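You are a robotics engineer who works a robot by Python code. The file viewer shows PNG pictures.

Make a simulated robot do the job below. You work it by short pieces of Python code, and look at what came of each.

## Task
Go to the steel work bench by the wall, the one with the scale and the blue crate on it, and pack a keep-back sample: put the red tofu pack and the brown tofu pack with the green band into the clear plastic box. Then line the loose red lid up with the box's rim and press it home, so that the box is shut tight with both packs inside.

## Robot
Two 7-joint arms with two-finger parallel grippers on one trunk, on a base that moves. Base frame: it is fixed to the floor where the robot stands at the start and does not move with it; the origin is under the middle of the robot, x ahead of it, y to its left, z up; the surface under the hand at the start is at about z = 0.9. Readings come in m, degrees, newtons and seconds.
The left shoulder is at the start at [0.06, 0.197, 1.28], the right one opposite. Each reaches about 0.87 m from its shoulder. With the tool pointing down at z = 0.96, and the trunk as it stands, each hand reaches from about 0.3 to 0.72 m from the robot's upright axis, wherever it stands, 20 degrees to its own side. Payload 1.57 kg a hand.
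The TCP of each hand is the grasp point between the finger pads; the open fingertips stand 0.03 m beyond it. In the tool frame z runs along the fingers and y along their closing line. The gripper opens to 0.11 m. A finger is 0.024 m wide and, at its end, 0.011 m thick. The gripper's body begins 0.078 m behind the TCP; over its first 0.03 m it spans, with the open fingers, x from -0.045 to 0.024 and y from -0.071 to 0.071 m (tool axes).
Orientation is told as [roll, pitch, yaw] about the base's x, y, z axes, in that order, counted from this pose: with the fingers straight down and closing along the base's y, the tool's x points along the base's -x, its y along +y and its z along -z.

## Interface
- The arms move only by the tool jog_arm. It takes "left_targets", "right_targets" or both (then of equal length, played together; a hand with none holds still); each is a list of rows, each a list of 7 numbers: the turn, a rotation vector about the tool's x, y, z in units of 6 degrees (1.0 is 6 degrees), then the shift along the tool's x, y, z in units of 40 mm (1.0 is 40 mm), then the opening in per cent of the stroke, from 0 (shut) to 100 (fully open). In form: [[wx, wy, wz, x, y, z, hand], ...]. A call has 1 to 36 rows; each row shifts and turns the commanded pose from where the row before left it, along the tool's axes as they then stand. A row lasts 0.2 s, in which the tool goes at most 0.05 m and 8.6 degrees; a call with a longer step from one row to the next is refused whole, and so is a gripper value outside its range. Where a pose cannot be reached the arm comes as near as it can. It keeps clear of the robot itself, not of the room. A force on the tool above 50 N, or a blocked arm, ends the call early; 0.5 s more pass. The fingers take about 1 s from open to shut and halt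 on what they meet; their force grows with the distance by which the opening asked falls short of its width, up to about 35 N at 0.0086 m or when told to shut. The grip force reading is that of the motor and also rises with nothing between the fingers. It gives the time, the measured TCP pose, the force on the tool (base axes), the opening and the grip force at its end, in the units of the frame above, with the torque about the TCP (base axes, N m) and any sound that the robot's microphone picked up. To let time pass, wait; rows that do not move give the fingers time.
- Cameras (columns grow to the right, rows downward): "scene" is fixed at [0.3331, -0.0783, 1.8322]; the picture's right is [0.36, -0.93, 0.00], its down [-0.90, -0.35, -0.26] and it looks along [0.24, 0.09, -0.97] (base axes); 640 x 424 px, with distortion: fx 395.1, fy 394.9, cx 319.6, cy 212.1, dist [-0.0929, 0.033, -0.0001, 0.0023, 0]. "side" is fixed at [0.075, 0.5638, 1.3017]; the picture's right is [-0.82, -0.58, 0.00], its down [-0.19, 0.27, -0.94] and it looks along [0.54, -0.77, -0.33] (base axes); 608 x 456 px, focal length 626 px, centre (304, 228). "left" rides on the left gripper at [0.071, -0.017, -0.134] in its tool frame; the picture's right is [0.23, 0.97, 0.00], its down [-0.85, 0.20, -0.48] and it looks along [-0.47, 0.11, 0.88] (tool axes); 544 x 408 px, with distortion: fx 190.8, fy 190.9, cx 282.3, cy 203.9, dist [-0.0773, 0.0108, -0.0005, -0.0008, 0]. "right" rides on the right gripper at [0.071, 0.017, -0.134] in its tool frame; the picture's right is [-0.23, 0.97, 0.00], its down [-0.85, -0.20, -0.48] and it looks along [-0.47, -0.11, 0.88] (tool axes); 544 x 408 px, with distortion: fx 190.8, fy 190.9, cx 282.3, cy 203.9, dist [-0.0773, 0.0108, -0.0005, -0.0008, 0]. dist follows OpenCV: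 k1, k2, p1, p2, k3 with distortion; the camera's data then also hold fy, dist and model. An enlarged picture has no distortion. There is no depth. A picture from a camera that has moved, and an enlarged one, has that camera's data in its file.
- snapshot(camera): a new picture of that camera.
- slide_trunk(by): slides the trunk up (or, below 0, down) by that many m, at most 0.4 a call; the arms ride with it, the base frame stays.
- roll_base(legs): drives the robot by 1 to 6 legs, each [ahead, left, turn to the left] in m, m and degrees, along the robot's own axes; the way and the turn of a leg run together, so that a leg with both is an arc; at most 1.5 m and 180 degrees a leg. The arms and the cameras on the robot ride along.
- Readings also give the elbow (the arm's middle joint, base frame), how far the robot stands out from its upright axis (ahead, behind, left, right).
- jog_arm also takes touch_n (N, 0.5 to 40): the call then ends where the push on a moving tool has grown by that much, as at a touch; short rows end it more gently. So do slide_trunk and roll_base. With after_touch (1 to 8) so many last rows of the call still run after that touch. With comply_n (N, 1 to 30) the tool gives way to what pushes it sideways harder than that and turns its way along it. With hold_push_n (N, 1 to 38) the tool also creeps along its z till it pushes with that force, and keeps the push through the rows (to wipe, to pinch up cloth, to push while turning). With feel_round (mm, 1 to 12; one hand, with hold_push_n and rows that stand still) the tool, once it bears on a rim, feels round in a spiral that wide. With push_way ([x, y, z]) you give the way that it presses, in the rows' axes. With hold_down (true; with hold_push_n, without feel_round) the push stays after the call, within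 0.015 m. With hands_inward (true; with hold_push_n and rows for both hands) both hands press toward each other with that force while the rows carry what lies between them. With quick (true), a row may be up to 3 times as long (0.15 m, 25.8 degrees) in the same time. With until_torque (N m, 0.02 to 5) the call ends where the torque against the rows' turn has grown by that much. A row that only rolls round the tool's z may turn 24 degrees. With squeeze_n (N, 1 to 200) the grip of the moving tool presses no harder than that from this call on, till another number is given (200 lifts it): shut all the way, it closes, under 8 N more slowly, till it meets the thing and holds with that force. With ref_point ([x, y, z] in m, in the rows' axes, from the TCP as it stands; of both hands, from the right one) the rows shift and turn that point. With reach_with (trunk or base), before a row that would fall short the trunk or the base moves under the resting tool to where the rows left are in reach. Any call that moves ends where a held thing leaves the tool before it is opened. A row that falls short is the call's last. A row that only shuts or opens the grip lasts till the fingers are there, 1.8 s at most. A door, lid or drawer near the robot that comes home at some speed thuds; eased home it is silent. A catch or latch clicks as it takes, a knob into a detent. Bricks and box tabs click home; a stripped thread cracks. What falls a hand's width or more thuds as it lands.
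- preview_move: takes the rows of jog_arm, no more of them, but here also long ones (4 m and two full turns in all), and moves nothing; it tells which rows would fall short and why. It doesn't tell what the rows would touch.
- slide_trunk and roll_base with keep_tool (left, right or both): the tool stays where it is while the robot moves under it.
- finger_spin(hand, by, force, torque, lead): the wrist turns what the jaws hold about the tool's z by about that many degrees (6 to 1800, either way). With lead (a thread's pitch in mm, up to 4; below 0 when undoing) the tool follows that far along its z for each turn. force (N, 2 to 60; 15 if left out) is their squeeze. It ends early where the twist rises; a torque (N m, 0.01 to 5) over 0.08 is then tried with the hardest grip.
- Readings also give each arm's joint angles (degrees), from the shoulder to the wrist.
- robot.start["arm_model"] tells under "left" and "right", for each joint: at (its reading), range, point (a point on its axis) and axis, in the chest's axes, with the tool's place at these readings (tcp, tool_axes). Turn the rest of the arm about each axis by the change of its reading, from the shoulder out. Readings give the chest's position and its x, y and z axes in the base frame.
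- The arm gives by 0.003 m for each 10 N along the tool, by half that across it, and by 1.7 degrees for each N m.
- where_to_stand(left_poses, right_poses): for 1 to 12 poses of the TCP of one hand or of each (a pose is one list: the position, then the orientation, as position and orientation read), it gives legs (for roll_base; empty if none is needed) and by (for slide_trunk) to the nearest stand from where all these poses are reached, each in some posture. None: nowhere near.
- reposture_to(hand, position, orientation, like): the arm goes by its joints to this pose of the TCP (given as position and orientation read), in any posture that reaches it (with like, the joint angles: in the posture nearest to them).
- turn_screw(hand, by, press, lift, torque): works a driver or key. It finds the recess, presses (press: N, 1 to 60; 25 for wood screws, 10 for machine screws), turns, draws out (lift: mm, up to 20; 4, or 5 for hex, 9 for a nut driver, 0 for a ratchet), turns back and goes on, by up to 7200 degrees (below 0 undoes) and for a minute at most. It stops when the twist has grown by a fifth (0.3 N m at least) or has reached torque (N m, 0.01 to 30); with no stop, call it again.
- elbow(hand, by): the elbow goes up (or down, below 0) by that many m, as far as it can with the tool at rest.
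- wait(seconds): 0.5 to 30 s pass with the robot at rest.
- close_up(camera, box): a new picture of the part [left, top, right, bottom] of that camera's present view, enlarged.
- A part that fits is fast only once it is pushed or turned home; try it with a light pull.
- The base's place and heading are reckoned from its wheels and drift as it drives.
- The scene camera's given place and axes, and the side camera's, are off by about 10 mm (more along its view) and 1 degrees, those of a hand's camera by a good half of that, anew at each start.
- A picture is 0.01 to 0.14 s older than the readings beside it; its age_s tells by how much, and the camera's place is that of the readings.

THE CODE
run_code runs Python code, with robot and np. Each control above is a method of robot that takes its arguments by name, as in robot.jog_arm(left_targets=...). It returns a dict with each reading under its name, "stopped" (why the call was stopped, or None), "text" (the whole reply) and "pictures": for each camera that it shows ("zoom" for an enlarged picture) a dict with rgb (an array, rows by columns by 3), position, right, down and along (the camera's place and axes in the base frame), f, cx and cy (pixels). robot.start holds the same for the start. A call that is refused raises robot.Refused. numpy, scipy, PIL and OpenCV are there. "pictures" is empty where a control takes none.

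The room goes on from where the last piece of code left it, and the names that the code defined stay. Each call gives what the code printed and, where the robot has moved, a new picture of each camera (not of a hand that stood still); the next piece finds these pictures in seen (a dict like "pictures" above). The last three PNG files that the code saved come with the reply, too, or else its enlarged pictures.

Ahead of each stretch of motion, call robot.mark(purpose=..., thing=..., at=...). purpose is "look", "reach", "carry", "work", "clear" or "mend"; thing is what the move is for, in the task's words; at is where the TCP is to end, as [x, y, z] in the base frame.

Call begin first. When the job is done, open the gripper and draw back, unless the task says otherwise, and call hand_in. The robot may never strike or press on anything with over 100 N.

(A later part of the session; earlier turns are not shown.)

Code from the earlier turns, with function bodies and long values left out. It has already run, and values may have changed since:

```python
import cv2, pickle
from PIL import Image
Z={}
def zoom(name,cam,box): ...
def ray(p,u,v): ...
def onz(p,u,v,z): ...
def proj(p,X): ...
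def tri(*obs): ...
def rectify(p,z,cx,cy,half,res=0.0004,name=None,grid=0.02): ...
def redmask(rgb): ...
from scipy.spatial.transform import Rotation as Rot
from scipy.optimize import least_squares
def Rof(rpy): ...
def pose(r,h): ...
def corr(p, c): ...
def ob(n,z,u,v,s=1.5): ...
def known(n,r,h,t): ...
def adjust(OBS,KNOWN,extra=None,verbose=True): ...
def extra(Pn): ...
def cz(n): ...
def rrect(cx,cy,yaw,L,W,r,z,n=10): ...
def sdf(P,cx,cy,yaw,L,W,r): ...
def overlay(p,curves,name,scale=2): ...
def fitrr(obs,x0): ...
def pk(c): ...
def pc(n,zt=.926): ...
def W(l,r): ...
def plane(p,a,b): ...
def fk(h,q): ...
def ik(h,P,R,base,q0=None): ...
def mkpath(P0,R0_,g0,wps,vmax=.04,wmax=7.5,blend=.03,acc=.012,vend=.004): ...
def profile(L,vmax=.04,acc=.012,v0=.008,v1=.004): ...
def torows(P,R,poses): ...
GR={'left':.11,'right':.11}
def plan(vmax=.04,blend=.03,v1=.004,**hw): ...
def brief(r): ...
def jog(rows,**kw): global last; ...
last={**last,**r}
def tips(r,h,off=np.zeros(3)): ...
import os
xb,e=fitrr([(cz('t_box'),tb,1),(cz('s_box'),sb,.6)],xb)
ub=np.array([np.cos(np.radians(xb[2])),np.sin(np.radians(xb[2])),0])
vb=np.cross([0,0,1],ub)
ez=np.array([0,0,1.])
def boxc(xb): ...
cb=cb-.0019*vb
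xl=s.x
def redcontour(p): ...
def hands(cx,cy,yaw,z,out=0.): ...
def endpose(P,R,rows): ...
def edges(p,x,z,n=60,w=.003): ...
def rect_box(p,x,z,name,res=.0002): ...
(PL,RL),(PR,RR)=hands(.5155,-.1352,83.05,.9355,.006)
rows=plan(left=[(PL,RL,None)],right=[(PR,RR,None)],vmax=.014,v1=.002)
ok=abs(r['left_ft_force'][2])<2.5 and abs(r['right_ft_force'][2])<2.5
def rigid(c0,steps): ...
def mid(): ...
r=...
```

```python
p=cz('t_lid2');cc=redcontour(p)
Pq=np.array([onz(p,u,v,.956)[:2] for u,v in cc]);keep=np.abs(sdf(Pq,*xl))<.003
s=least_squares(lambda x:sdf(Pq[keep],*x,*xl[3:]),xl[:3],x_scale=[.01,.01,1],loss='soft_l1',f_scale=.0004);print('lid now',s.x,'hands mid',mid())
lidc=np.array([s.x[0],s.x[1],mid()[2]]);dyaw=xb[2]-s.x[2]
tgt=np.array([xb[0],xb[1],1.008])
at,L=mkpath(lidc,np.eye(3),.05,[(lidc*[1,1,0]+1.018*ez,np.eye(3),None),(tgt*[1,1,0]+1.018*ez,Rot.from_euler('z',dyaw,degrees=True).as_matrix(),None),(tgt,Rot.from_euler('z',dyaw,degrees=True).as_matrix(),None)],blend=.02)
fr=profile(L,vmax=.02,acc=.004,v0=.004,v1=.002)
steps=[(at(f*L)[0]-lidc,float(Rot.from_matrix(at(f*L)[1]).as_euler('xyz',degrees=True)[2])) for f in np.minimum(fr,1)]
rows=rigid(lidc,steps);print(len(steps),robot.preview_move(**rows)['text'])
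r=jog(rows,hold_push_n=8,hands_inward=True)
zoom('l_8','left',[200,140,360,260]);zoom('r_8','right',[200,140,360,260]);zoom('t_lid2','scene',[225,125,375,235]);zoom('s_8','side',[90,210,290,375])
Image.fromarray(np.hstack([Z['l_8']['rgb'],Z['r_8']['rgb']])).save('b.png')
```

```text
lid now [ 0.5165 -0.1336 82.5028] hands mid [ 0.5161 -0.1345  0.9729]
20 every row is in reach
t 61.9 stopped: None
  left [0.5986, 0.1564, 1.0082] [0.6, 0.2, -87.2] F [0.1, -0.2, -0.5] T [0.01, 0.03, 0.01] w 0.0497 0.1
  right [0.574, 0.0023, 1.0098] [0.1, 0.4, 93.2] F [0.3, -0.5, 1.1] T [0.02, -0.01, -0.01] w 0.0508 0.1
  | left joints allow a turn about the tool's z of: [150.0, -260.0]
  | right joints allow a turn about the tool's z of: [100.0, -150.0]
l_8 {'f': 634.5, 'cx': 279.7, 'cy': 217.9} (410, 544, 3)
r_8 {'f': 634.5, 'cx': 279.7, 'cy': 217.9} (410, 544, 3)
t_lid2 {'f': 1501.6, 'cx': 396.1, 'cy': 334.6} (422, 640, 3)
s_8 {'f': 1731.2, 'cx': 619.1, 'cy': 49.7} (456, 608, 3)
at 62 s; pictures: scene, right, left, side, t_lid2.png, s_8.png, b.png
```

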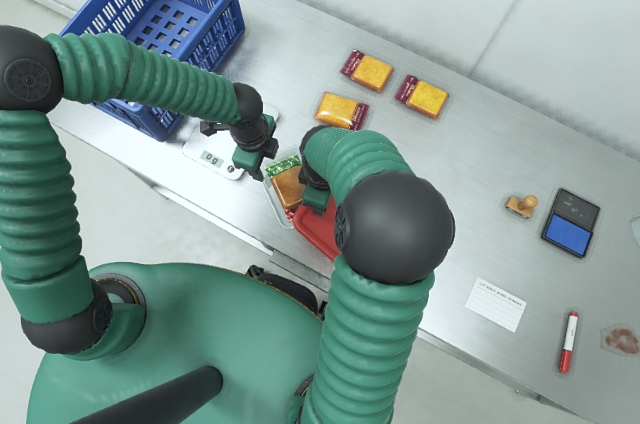

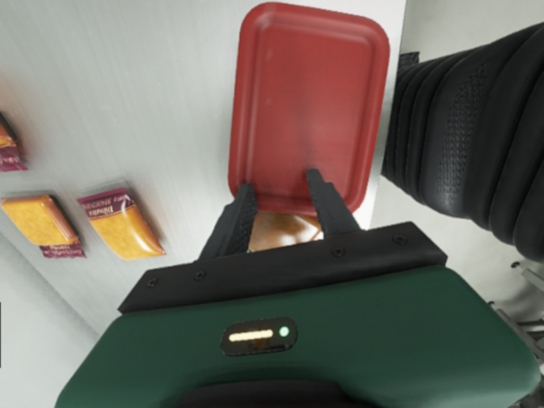

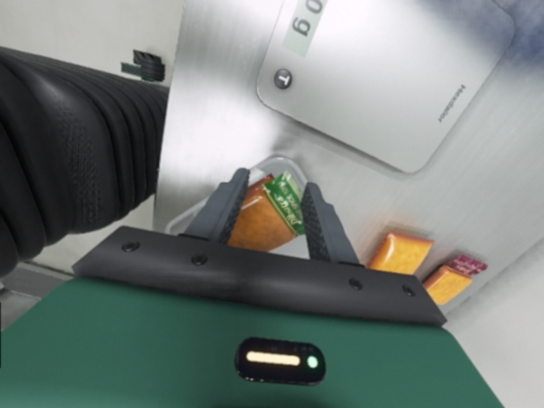

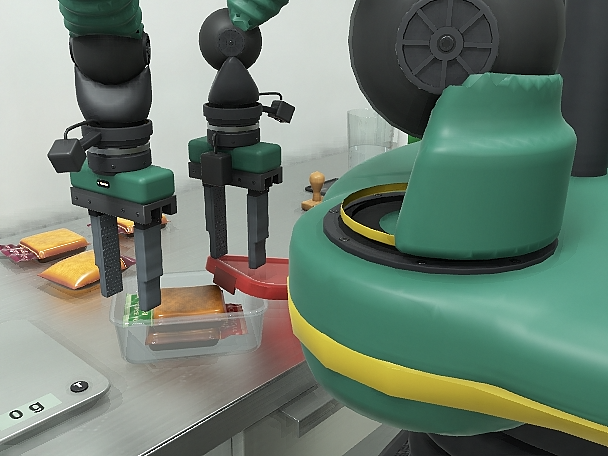

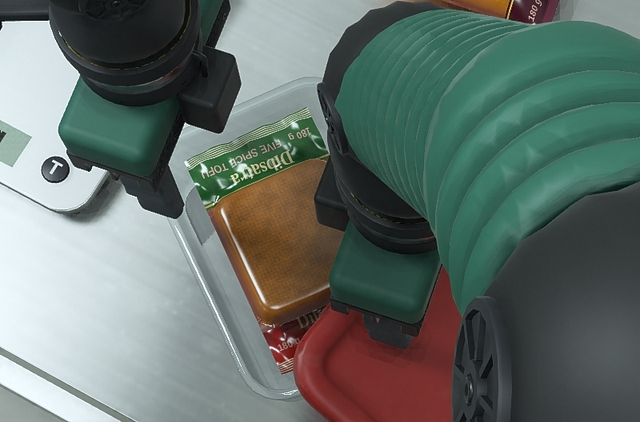

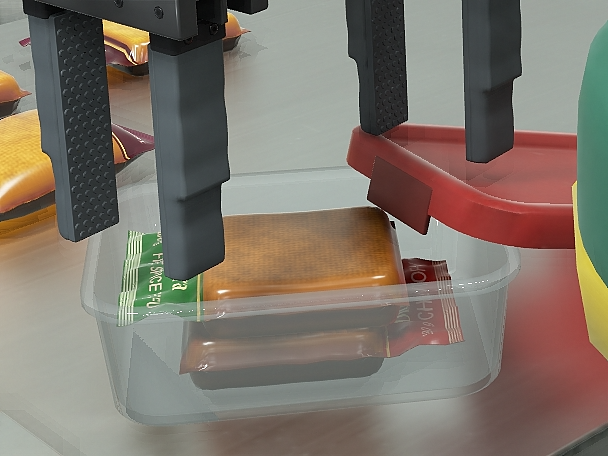

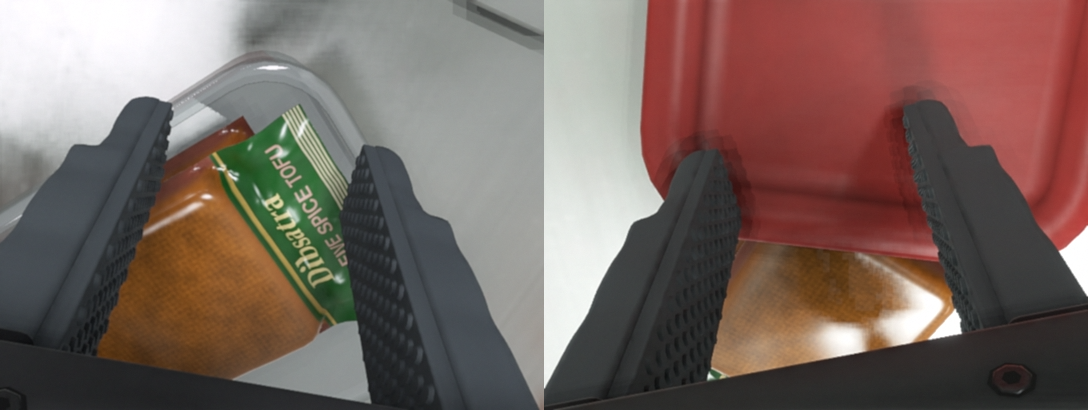

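```python
zoom('r_9','right',[180,0,460,230]);zoom('s_9','side',[185,235,305,325]);zoom('t_9','scene',[255,170,375,270])
print(r['text'])
```

```text
r_9 {'f': 298.3, 'cx': 200.7, 'cy': 365.4} (410, 544, 3)
s_9 {'f': 3173.9, 'cx': 602.9, 'cy': -35.5} (456, 608, 3)
t_9 {'f': 1659.7, 'cx': 339.7, 'cy': 177.7} (422, 640, 3)
time_s: 61.9
left_position: [0.5986, 0.1564, 1.0082]
left_orientation: [0.6, 0.2, -87.2]
left_ft_force: [0.1, -0.2, -0.5]
left_ft_torque: [0.01, 0.03, 0.01]
left_grip_width: 0.0497
left_grasp_force: 0.1
left_joint angles: [19.6, 44.2, 38.6, 114.6, -46.9, 37.1, -36.9]
left_elbow: [0.4376, 0.2978, 1.4841]
right_position: [0.574, 0.0023, 1.0098]
right_orientation: [0.1, 0.4, 93.2]
right_ft_force: [0.3, -0.5, 1.1]
right_ft_torque: [0.02, -0.01, -0.01]
right_grip_width: 0.0508
right_grasp_force: 0.1
right_joint angles: [-8.6, 38.6, 18.2, 113.5, -22.5, 31.6, -50.6]
right_elbow: [0.4236, -0.1155, 1.4993]
left joints allow a turn about the tool's z of: [150.0, -260.0]
right joints allow a turn about the tool's z of: [100.0, -150.0]
trunk travel left (down, up): [-0.775, 0.215]
robot x, y, heading: [0.1462, 0.0406, -0.1]
stands out: [0.507, 0.331, 0.322, 0.295]
chest position: [0.1515, 0.0406, 1.2797]
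chest axes: [[1.0, -0.0002, -0.0023], [0.0002, 1.0, -0.0004], [0.0023, 0.0004, 1.0]]
at 62 s; pictures: r_9.png, s_9.png, t_9.png
```

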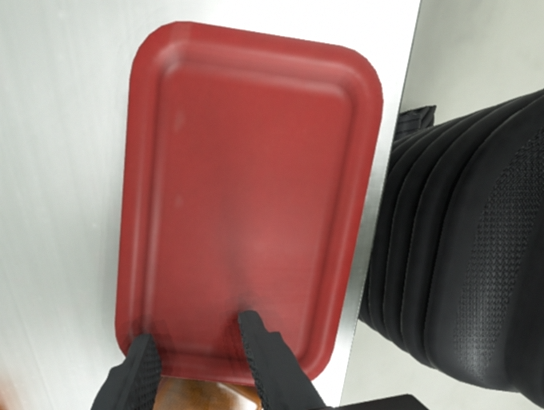

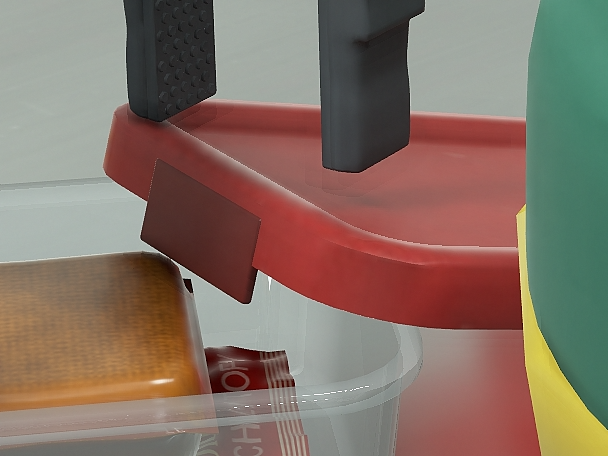

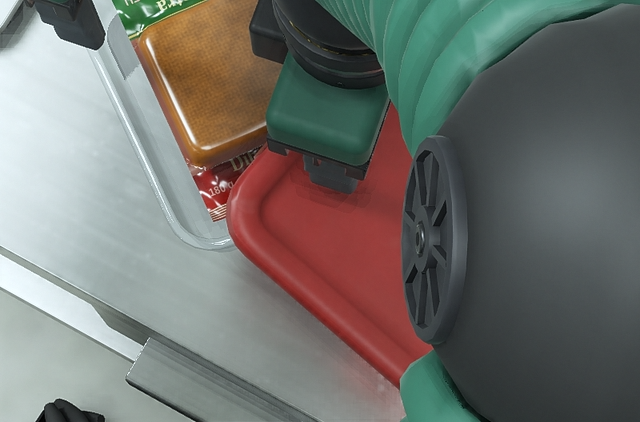

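```python
def lidverts(dim):
    L,W,r,hs,ch=dim
    return np.vstack([rrect(0,0,0,L,W,r,-hs,8),rrect(0,0,0,L,W,r,-ch,8),rrect(0,0,0,L-2*ch*1.2,W-2*ch*1.2,r-ch*1.2,0,8)])
def lidR(x): return Rot.from_euler('xyz',x[3:6],degrees=True).as_matrix()
def l2w(x,V): return np.atleast_2d(V)@lidR(x).T+x[:3]
def hulld(p,X,uv):
    q=proj(p,X).astype(np.float32);h=cv2.convexHull(q)[:,0].astype(float)
    e=np.roll(h,-1,0)-h;n=np.c_[e[:,1],-e[:,0]];n/=np.linalg.norm(n,axis=1)[:,None]+1e-12
    if ((h.mean(0)-h)*n).sum(1).mean()>0:n=-n
    return ((uv[:,None,:]-h[None])*n[None]).sum(2).max(1)
def sil(p,step=4,excl=None,thr=45):
    a=p['rgb'].astype(int);m=((a[...,0]-a[...,1]>thr)&(a[...,0]-a[...,2]>thr)&(a[...,1]-a[...,2]<22)).astype(np.uint8)
    m=cv2.morphologyEx(m,cv2.MORPH_OPEN,np.ones((3,3),np.uint8))
    cs,_=cv2.findContours(m,cv2.RETR_EXTERNAL,cv2.CHAIN_APPROX_NONE);c=max(cs,key=cv2.contourArea)[::step,0]
    H,W=m.shape;out=[]
    for u,v in c:
        if u<6 or v<6 or u>W-7 or v>H-7: continue
        pa=a[v-5:v+6,u-5:u+6][m[v-5:v+6,u-5:u+6]==0]
        if len(pa)==0: continue
        md=np.median(pa,0)
        if md.mean()<105 or md[1]-md[0]>20: continue
        if excl and excl(u,v): continue
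        out.append((u,v))
    return np.array(out,float)
TAB=np.array([[.0955,.0245,-.0035],[.0955,-.0245,-.0035],[.0955,-.0245,-.0252],[.0955,.0245,-.0252]])
def lidcurves(x,dim):
    L,W,r,hs,ch=dim
    return [l2w(x,rrect(0,0,0,L,W,r,-ch)),l2w(x,rrect(0,0,0,L,W,r,-hs)),l2w(x,TAB),l2w(x,TAB*[-1,1,1])]
def fitlid(views,x0,dim,pts=(),freedim=False):
    def f(y):
        d=y[6:] if freedim else dim;X=l2w(y,lidverts(d));res=[]
        for p,uv,w in views:
            mm=np.linalg.norm(p['position']-y[:3])/p['f']*1000
            res.append((hulld(p,X,uv)+.5)*mm*w)
        for p,V,uv,w in pts:
            mm=np.linalg.norm(p['position']-y[:3])/p['f']*1000
            res.append(((proj(p,l2w(y,V))-uv)*mm*w).ravel())
        return np.concatenate(res)
    y0=np.r_[x0,dim] if freedim else np.array(x0,float)
    s=least_squares(f,y0,x_scale=([.001]*3+[.5]*3+[.001]*5)[:len(y0)],loss='soft_l1',f_scale=.5,diff_step=None,jac='3-point') if False else least_squares(lambda z:f(y0+z*sc_[:len(y0)]),np.zeros(len(y0))+1e-3,loss='soft_l1',f_scale=.5,jac=lambda z:np.stack([(f(y0+(z+e*.05)*sc_[:len(y0)])-f(y0+(z-e*.05)*sc_[:len(y0)]))/.1 for e in np.eye(len(y0))],1))
    return y0+s.x*sc_[:len(y0)],np.median(np.abs(s.fun))
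sc_=np.array([.001]*3+[.5]*3+[.001]*5)
dim=np.array([.189,.14,.03,.017,.003])
v0=[(cz('t_lid'),sil(cz('t_lid')),1),(cz('r_2'),sil(cz('r_2')),1),(cz('s_lid'),sil(cz('s_lid'),excl=lambda u,v:v>215),1)]
y,e=fitlid(v0,[.516,-.135,.926,0,0,83],dim,pts=[(cz('s_lid'),TAB,np.array([(193,305),(93,262),(93,315),(193,359)]),3)],freedim=True);print(y,e)
dim=np.r_[y[6:9],.017,y[10]]
v1=[(cz('r_9'),sil(cz('r_9')),1),(cz('t_9'),sil(cz('t_9')),1),(cz('s_9'),sil(cz('s_9'),excl=lambda u,v:(u>135 and u<270 and v>170) or (u>400 and v>300)),1)]
x1,e=fitlid(v1,[.545,-.07,.955,0,-18,78],dim,pts=[(cz('s_9'),TAB,np.array([(261,220),(157,159),(141,237),(250,304)]),3)]);print(x1,e)
overlay(cz('r_9'),lidcurves(x1,dim)+tips(last,'right'),'a');overlay(cz('s_9'),lidcurves(x1,dim)+boxc(xb)[:1],'b');overlay(cz('t_lid2'),lidcurves(x1,dim)+boxc(xb)[:1],'c')
```

```text
[  0.51    -0.1378   0.9446  -6.1233 -13.4727  84.5672   0.1878   0.1337   0.0274   0.0186   0.    ] 1.7184369614881376
[  0.5419  -0.0553   0.9612   5.8931 -20.2371  73.6587] 3.9836436066366048
at 62 s; pictures: a.png, b.png, c.png
```

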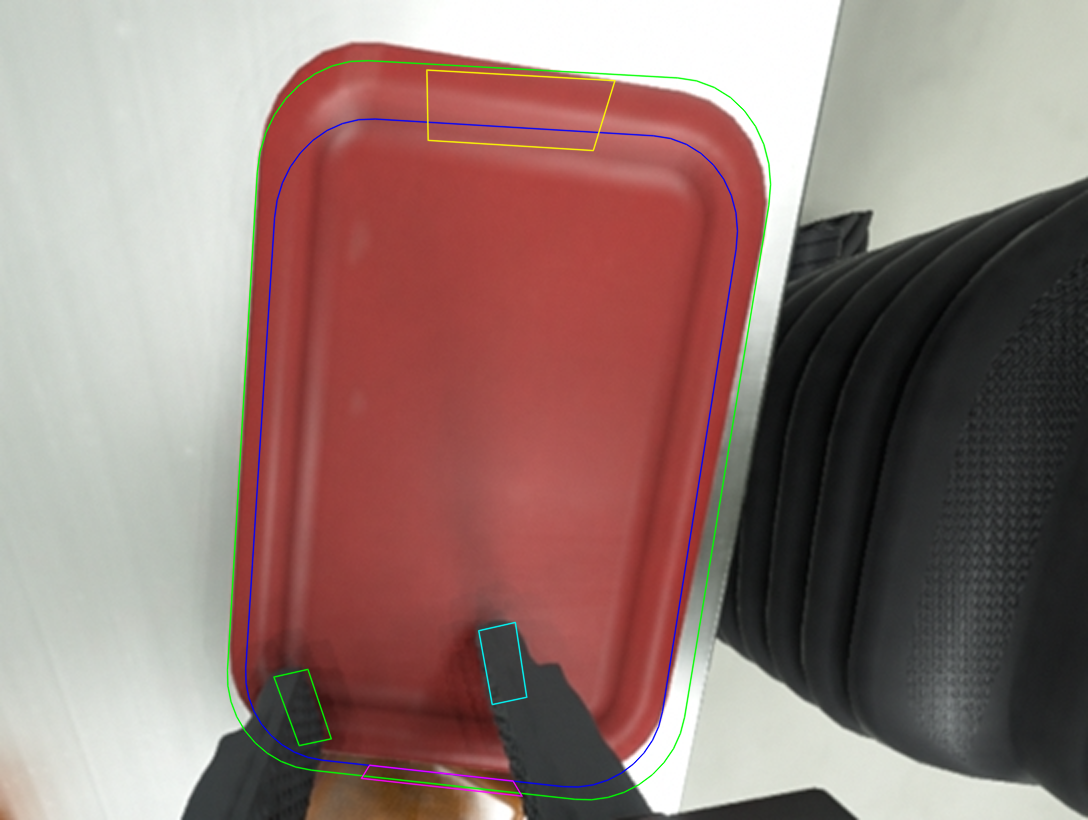

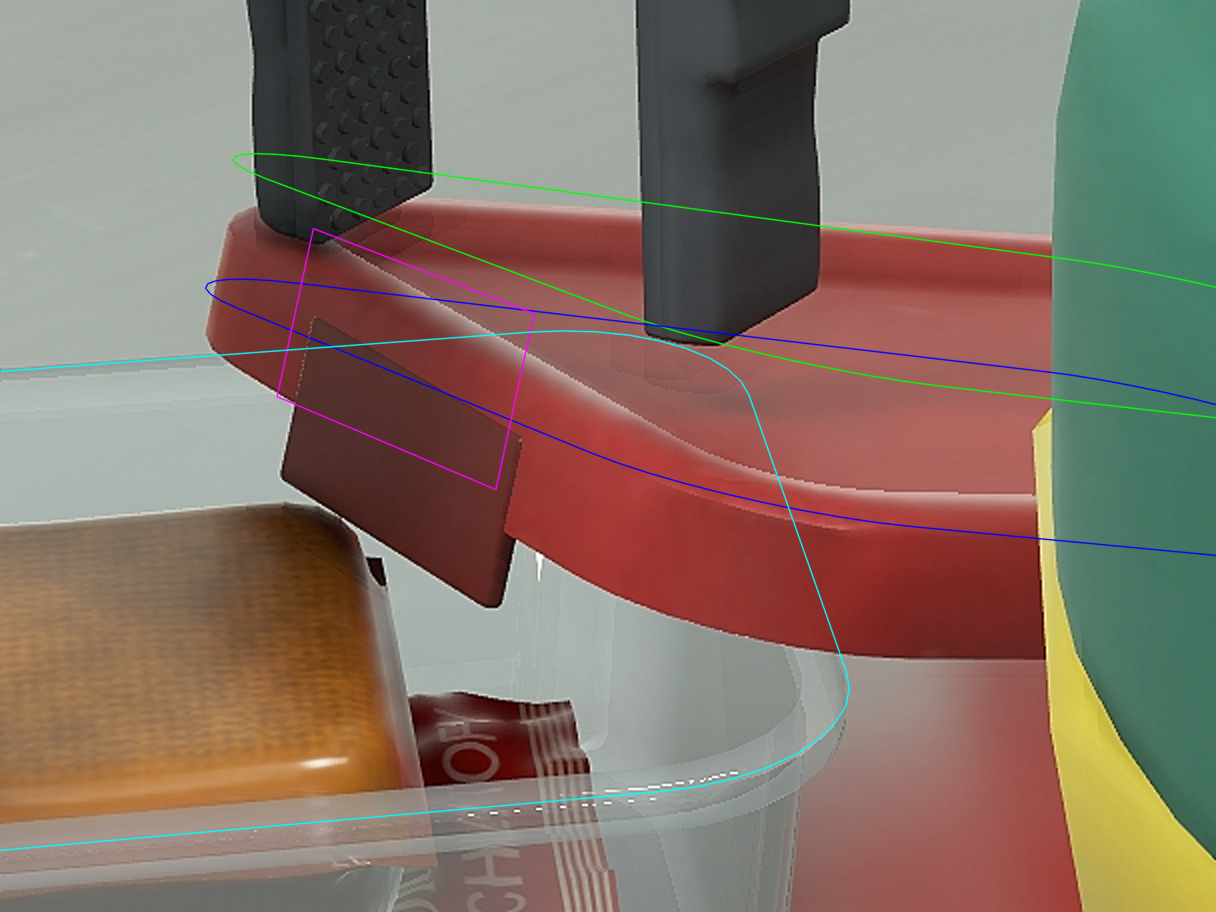

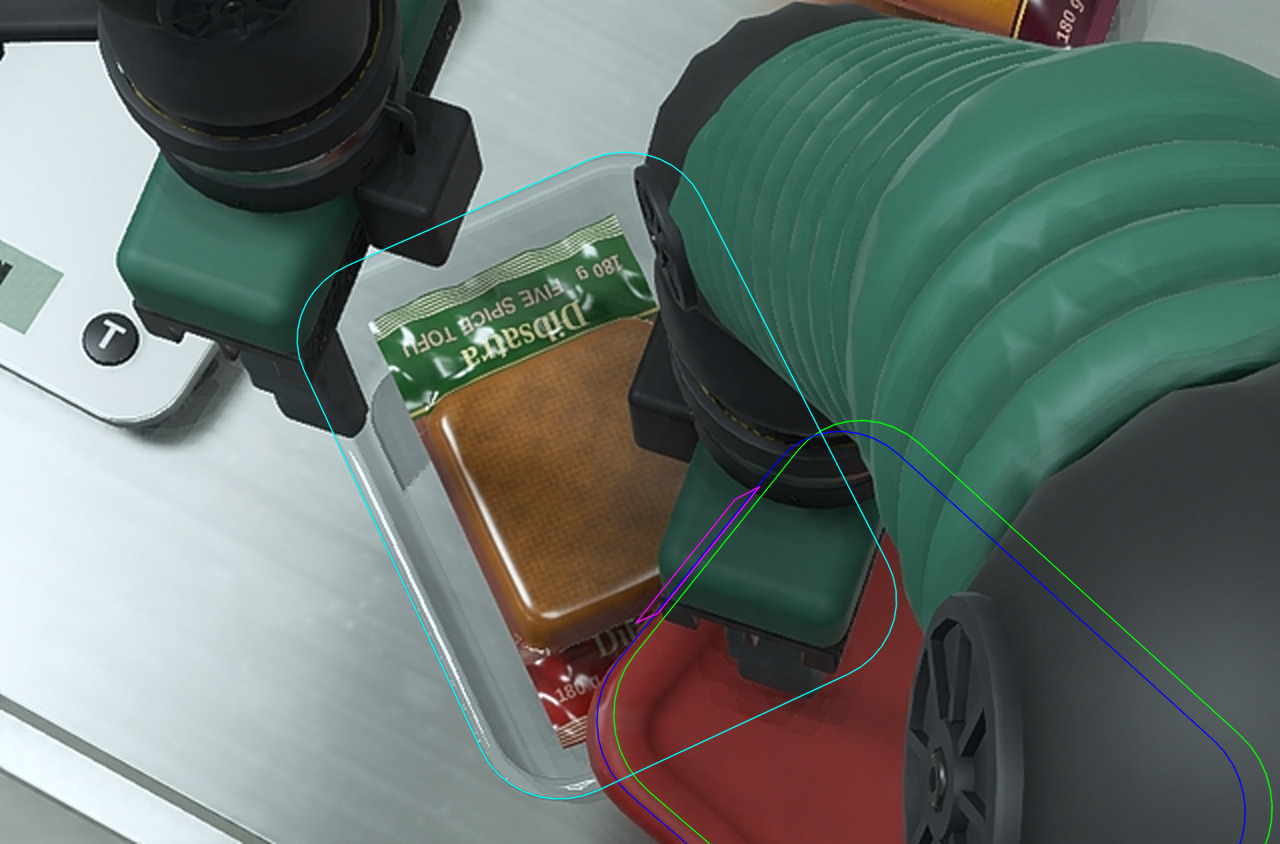

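```python
dim=np.array([.189,.14,.03,.017,.003])
def showpts(vs,name):
    ims=[]
    for p,uv,w in vs:
        im=np.zeros((456,640,3),np.uint8);h,w_=p['rgb'].shape[:2];im[:h,:w_]=p['rgb']
        for u,v in uv: cv2.circle(im,(int(u),int(v)),1,(0,255,0),-1)
        ims.append(im)
    Image.fromarray(np.hstack(ims)).save(name+'.png')
showpts(v0,'a');showpts(v1,'b')
X=l2w(np.array([.516,-.135,.926,0,0,83]),lidverts(dim))
for p,uv,w in v0: print(np.percentile(hulld(p,X,uv),[0,10,50,90,100]))
```

```text
[-2.3588 -1.9029 -0.915   0.4118  1.251 ]
[-3.1367 -2.6304  0.2255  1.4272  2.349 ]
[ -1.9033   1.809   44.8588 119.3673 139.5191]
at 62 s; pictures: a.png, b.png
```

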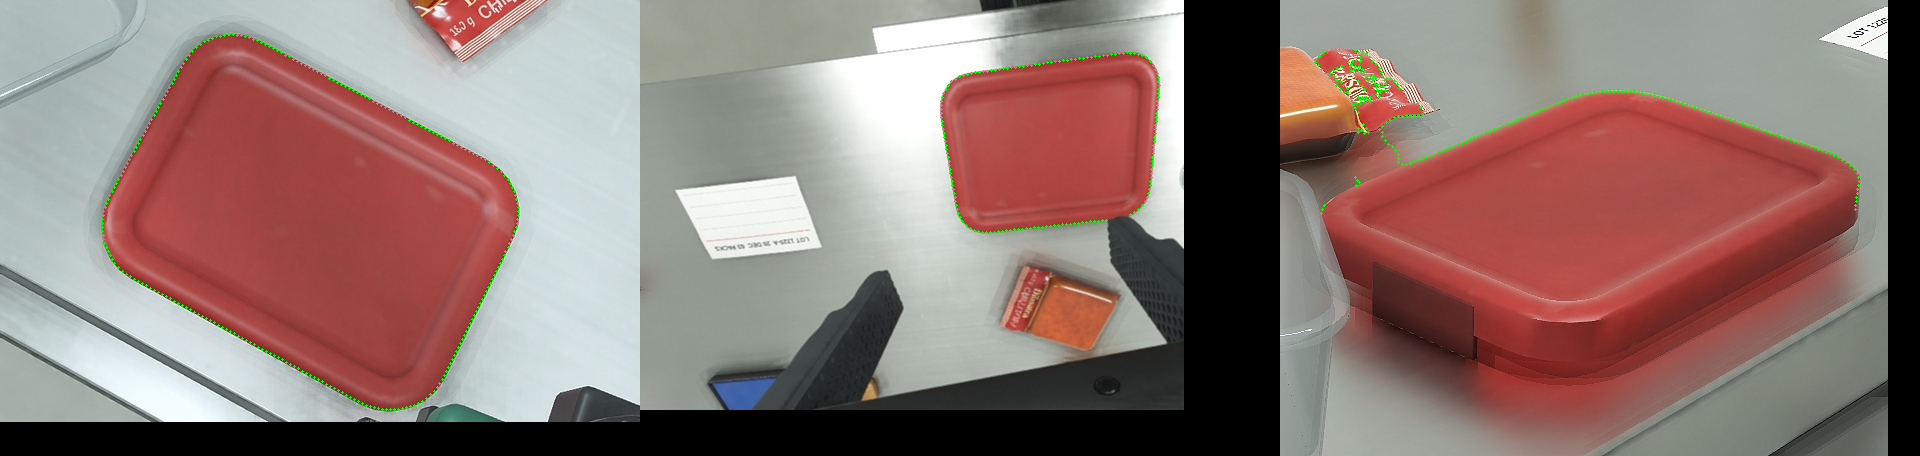

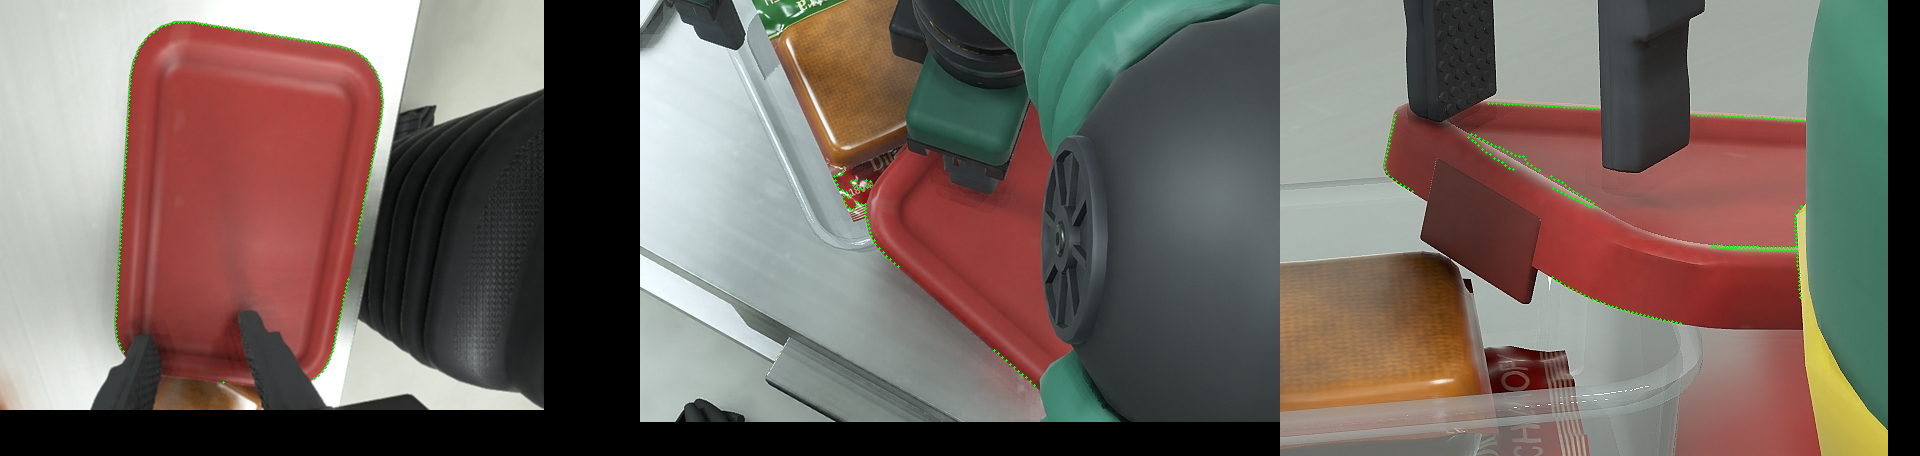

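```python
def filt(uv,fn): return np.array([q for q in uv if fn(*q)])
v0[2]=(v0[2][0],np.vstack([filt(v0[2][1],lambda u,v:u>175),[(215,344),(260,357),(300,361),(345,351),(450,295),(560,237)]]),1)
y,e=fitlid(v0,[.516,-.135,.926,0,0,83],dim,pts=[(cz('s_lid'),TAB,np.array([(193,305),(93,262),(93,315),(193,359)]),3)],freedim=True);print(y,e)
dim=y[6:].copy();x_rest=y[:6].copy()
v1[1]=(v1[1][0],np.vstack([filt(v1[1][1],lambda u,v:v>222 and u>225),[(300,303),(280,285),(330,328)]]),1)
v1[2]=(v1[2][0],np.vstack([filt(v1[2][1],lambda u,v:u<510 and (v<125 or u<140 or v>270)),[(450,329),(500,329)]]),1)
x1,e=fitlid(v1,[.545,-.06,.955,0,-18,72],dim,pts=[(cz('s_9'),TAB,np.array([(261,220),(157,159),(141,237),(250,304)]),3)]);print(x1,e)
print('tabs',l2w(x1,TAB[2:]),l2w(x1,TAB[2:]*[-1,1,1]))
print('corners top',l2w(x1,[[sx*.086,sy*.061,0] for sx in(1,-1) for sy in(1,-1)]))
overlay(cz('r_9'),lidcurves(x1,dim)+tips(last,'right'),'a');overlay(cz('s_9'),lidcurves(x1,dim)+boxc(xb)[:1],'b')
```

```text
[ 0.5151 -0.1348  0.9271 -0.5245  0.8847 83.0444  0.1893  0.1399  0.0302  0.0123  0.0047] 0.4655219156616866
[  0.5392  -0.0543   0.9544   0.2169 -15.193   72.8827] 0.4920681140653936
tabs [[0.5916 0.0329 0.955 ]
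 [0.5447 0.0473 0.9552]] [[ 0.5373 -0.1432  0.9049]
 [ 0.4905 -0.1289  0.9051]]
corners top [[ 0.5053  0.0429  0.9771]
 [ 0.6219  0.0071  0.9767]
 [ 0.4564 -0.1157  0.9321]
 [ 0.5731 -0.1515  0.9316]]
at 62 s; pictures: a.png, b.png
```

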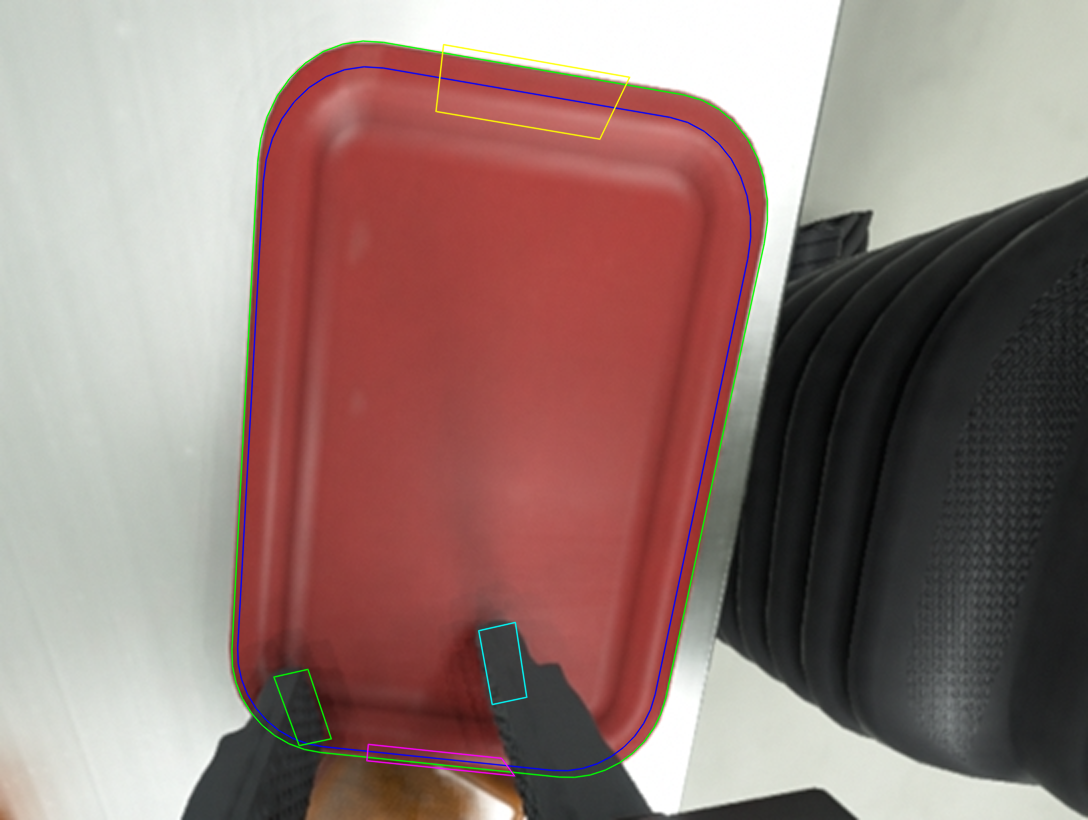

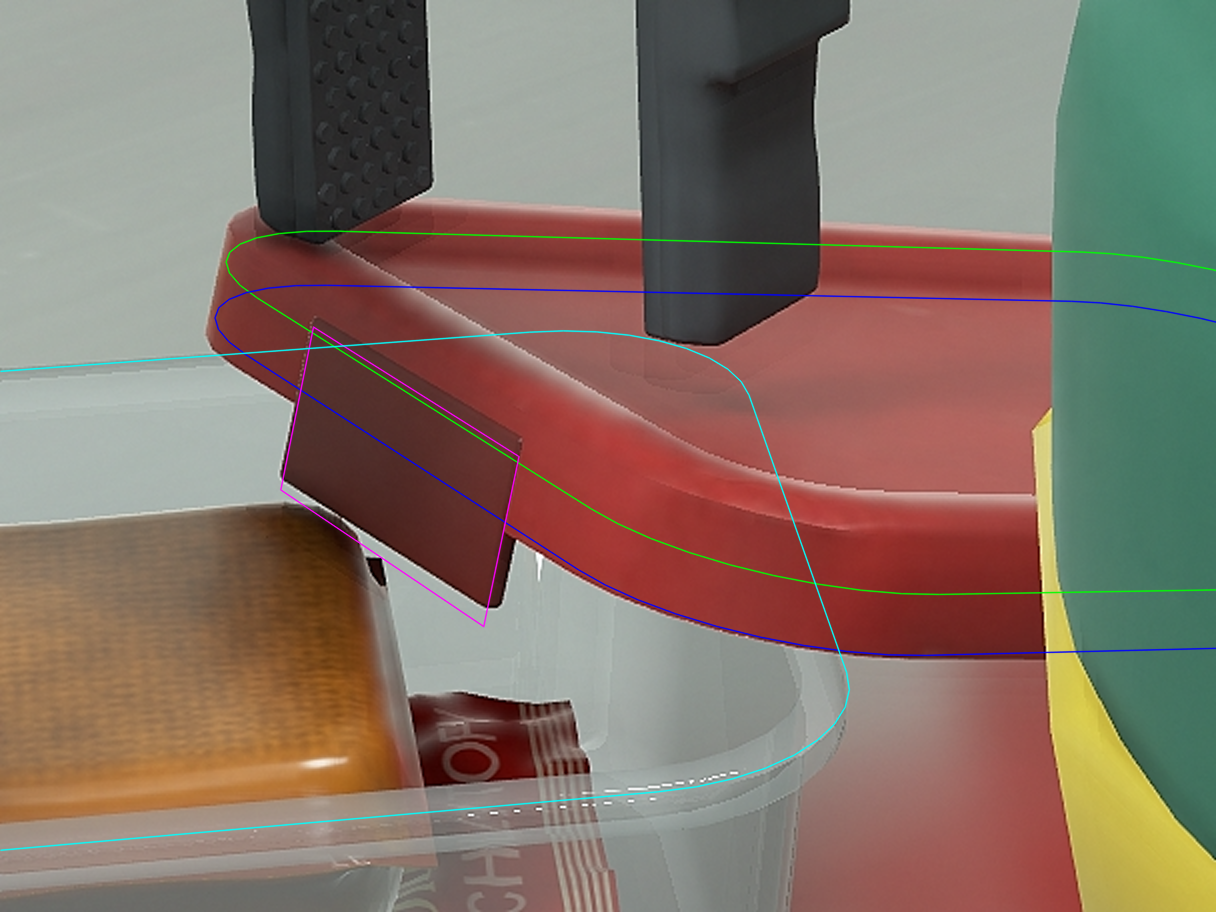

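```python
dim=np.array([.1893,.1399,.0302,.0168,.003])
v0[2]=(v0[2][0],np.array([(200,158),(260,117+11),(325,91),(380,96),(450,118),(520,141),(565,161),(579,185),(215,344),(260,357),(300,361),(345,351),(450,295),(560,237)],float)[2:],1)
y,e=fitlid(v0,[.516,-.135,.926,0,0,83],dim,pts=[(cz('s_lid'),TAB,np.array([(193,305),(93,262),(93,315),(193,359)]),3)],freedim=True);print(y,e)
v1[2]=(v1[2][0],np.array([(104,170),(110,135),(117,110),(230,101),(290,105),(430,113),(510,119),(130,193),(280,283),(330,307),(390,323),(450,329),(500,329)],float),2)
x1,e=fitlid(v1,x1,dim,pts=[(cz('s_9'),TAB,np.array([(261,220),(157,159),(141,237),(250,304)]),2)]);print(x1,e)
print('low tab',l2w(x1,TAB[2:]*[-1,1,1]))
overlay(cz('r_9'),lidcurves(x1,dim)+tips(last,'right'),'a');overlay(cz('s_9'),lidcurves(x1,dim)+boxc(xb)[:1],'b')
def hands6(x,out=0.,up=.0105,lean=1.5):
    Q=lidR(x);d=np.array([.085,.0603,0]);d=d*(1+out/np.linalg.norm(d));res=[]
    for s,ps in((1,-135),(-1,45)):
        Rh=Q@Rof([0,0,ps])@Rot.from_euler('y',-lean,degrees=True).as_matrix()
        res.append((x[:3]+Q@(s*d+[0,0,up]),Rh))
    return res
for (P,R),h in zip(hands6(x1,.007),('left','right')):
    print(h,P,'z axis',R[:,2])
    for s in(1,-1):
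        T=np.array([P+R@[xx,s*yy,.03] for xx,yy in((-.012,.025),(.012,.025),(.012,.036),(-.012,.036))])
        print('  tip z',T[:,2],'rim dist',sdf(T,*xb[:6]),'u',(T-cb)@ub,'v',(T-cb)@vb)
```

```text
[ 0.5156 -0.1345  0.9283  0.4394  1.5704 82.9609  0.19    0.1407  0.0301  0.0126  0.0077] 0.4107778566780942
[  0.5394  -0.0557   0.9531   1.1345 -16.7733  72.7157] 0.3153417222999147
low tab [[ 0.5373 -0.143   0.901 ]
 [ 0.4904 -0.1287  0.9019]]
left [0.5029 0.0431 0.9906] z axis [ 0.0792  0.259  -0.9626]
  tip z [0.9641 0.9688 0.9708 0.9662] rim dist [-0.0347 -0.0221 -0.0259 -0.0448] u [-0.0565 -0.0491 -0.039  -0.0464] v [0.0216 0.0439 0.0402 0.0178]
  tip z [0.9546 0.9592 0.9571 0.9525] rim dist [0.0112 0.0104 0.0209 0.0214] u [-0.1025 -0.0951 -0.1052 -0.1126] v [0.0388 0.0611 0.0649 0.0426]
right [ 0.5744 -0.1603  0.9358] z axis [ 0.0544  0.3036 -0.9512]
  tip z [0.9054 0.8995 0.8975 0.9033] rim dist [0.1309 0.1498 0.1556 0.1375] u [-0.1952 -0.2023 -0.2125 -0.2054] v [-0.1282 -0.1504 -0.1466 -0.1244]
  tip z [0.9149 0.9091 0.9112 0.917 ] rim dist [0.1085 0.1304 0.1279 0.1055] u [-0.1493 -0.1564 -0.1463 -0.1392] v [-0.1454 -0.1676 -0.1714 -0.1492]
at 62 s; pictures: a.png, b.png
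```

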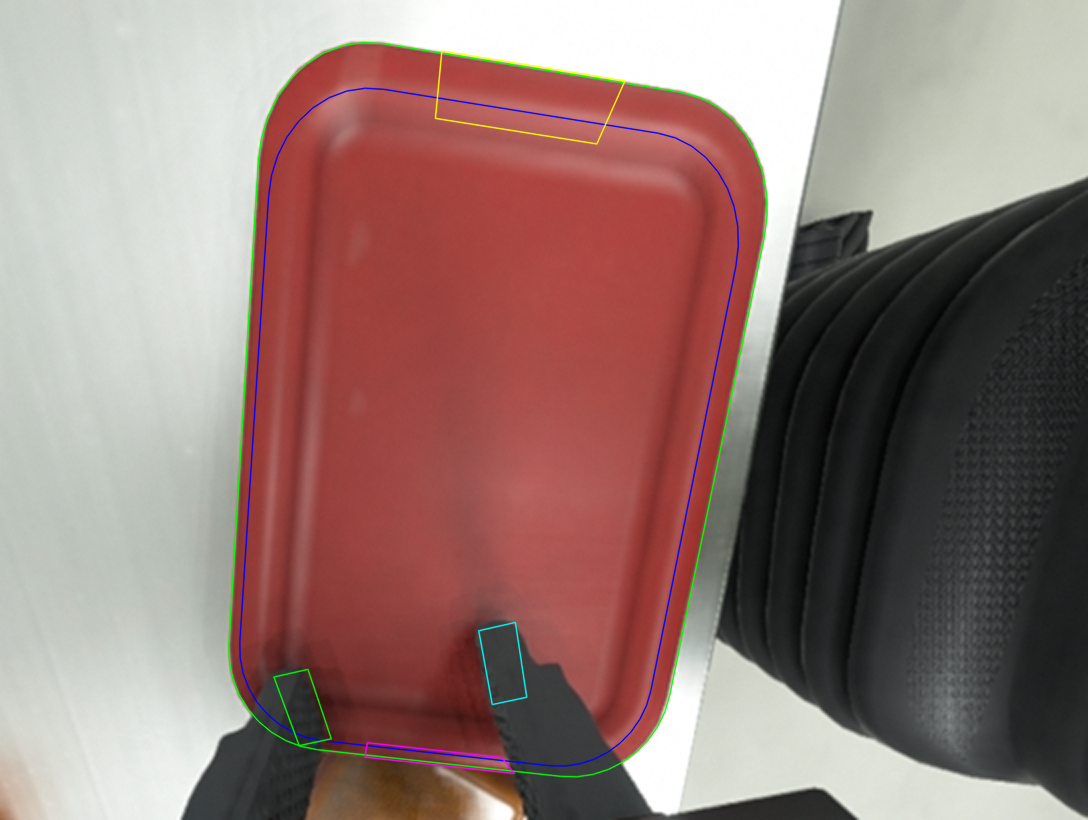

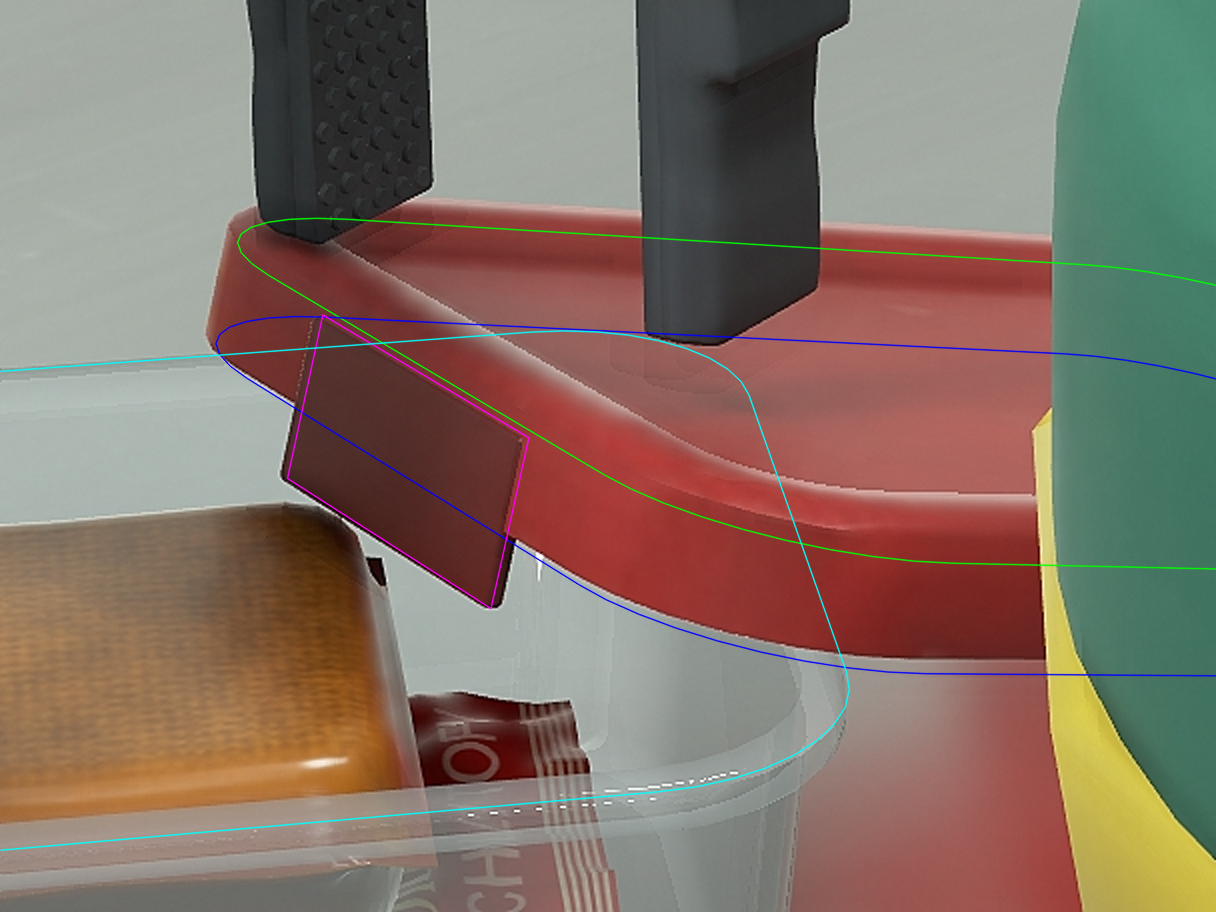

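```python
x1[3]=.6
PL,RL=hands6(x1,.006,up=.0115)[0];PR,RR=hands6(x1,.005,up=.0145)[1];nl=lidR(x1)[:,2]
Pl0,Rl0=pose(last,'left');Pr0,Rr0=pose(last,'right');GR['left']=GR['right']=.05
rows=plan(left=[(Pl0+.024*ez,Rl0,None),(PL+.045*nl,RL,None),(PL+.03*nl,RL,None)],right=[(Pr0+.024*ez,Rr0,None),(PR+.045*nl,RR,None),(PR+.028*nl,RR,None)],vmax=.03,blend=.015,v1=.002)
el,er=endpose(Pl0,Rl0,rows['left_targets']),endpose(Pr0,Rr0,rows['right_targets'])
xs=[x1,x1+[0,0,.03,0,0,0],np.array([.55,-.02,.99,0,-5,65]),np.array([xb[0],xb[1],1.0,0,0,xb[2]]),np.array([xb[0],xb[1],.97,0,0,xb[2]])]
l2=torows(*el,[(*hands6(x)[0],.05) for x in xs]);r2=torows(*er,[(*hands6(x)[1],.05) for x in xs])
pv=robot.preview_move(left_targets=rows['left_targets']+l2,right_targets=rows['right_targets']+r2)['text'];print(pv)
if pv.startswith('every row'):
    robot.mark(purpose='mend',thing='red lid',at=list(PR))
    r=jog(rows,squeeze_n=200)
    zoom('l_a','left',[170,110,390,275]);zoom('r_a','right',[170,110,390,275]);zoom('t_a','scene',[270,170,450,290])
    overlay(cz('l_a'),lidcurves(x1,dim)[:2]+tips(last,'left')+boxc(xb)[:1],'a');overlay(cz('r_a'),lidcurves(x1,dim)[:2]+tips(last,'right'),'b');overlay(cz('t_a'),lidcurves(x1,dim)[:2]+boxc(xb)[:1],'c')
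```

```text
every row is in reach
t 64.6 stopped: None
  left [0.5008, 0.0316, 1.0207] [11.4, 10.9, -61.2] F [-0.8, -0.4, -0.4] T [0.01, 0.0, 0.0] w 0.0497 0.0
  right [0.571, -0.1682, 0.966] [-11.8, -14.0, 119.1] F [0.2, 0.3, -0.1] T [0.03, -0.03, -0.01] w 0.0507 0.0
  | left joints allow a turn about the tool's z of: [210.0, -40.0]
  | right joints allow a turn about the tool's z of: [360.0, -90.0]
l_a {'f': 451.3, 'cx': 277.3, 'cy': 233.5} (410, 544, 3)
r_a {'f': 451.3, 'cx': 277.3, 'cy': 233.5} (410, 544, 3)
t_a {'f': 1375.0, 'cx': 177.6, 'cy': 147.8} (422, 640, 3)
at 65 s; pictures: scene, right, left, side, a.png, b.png, c.png
```

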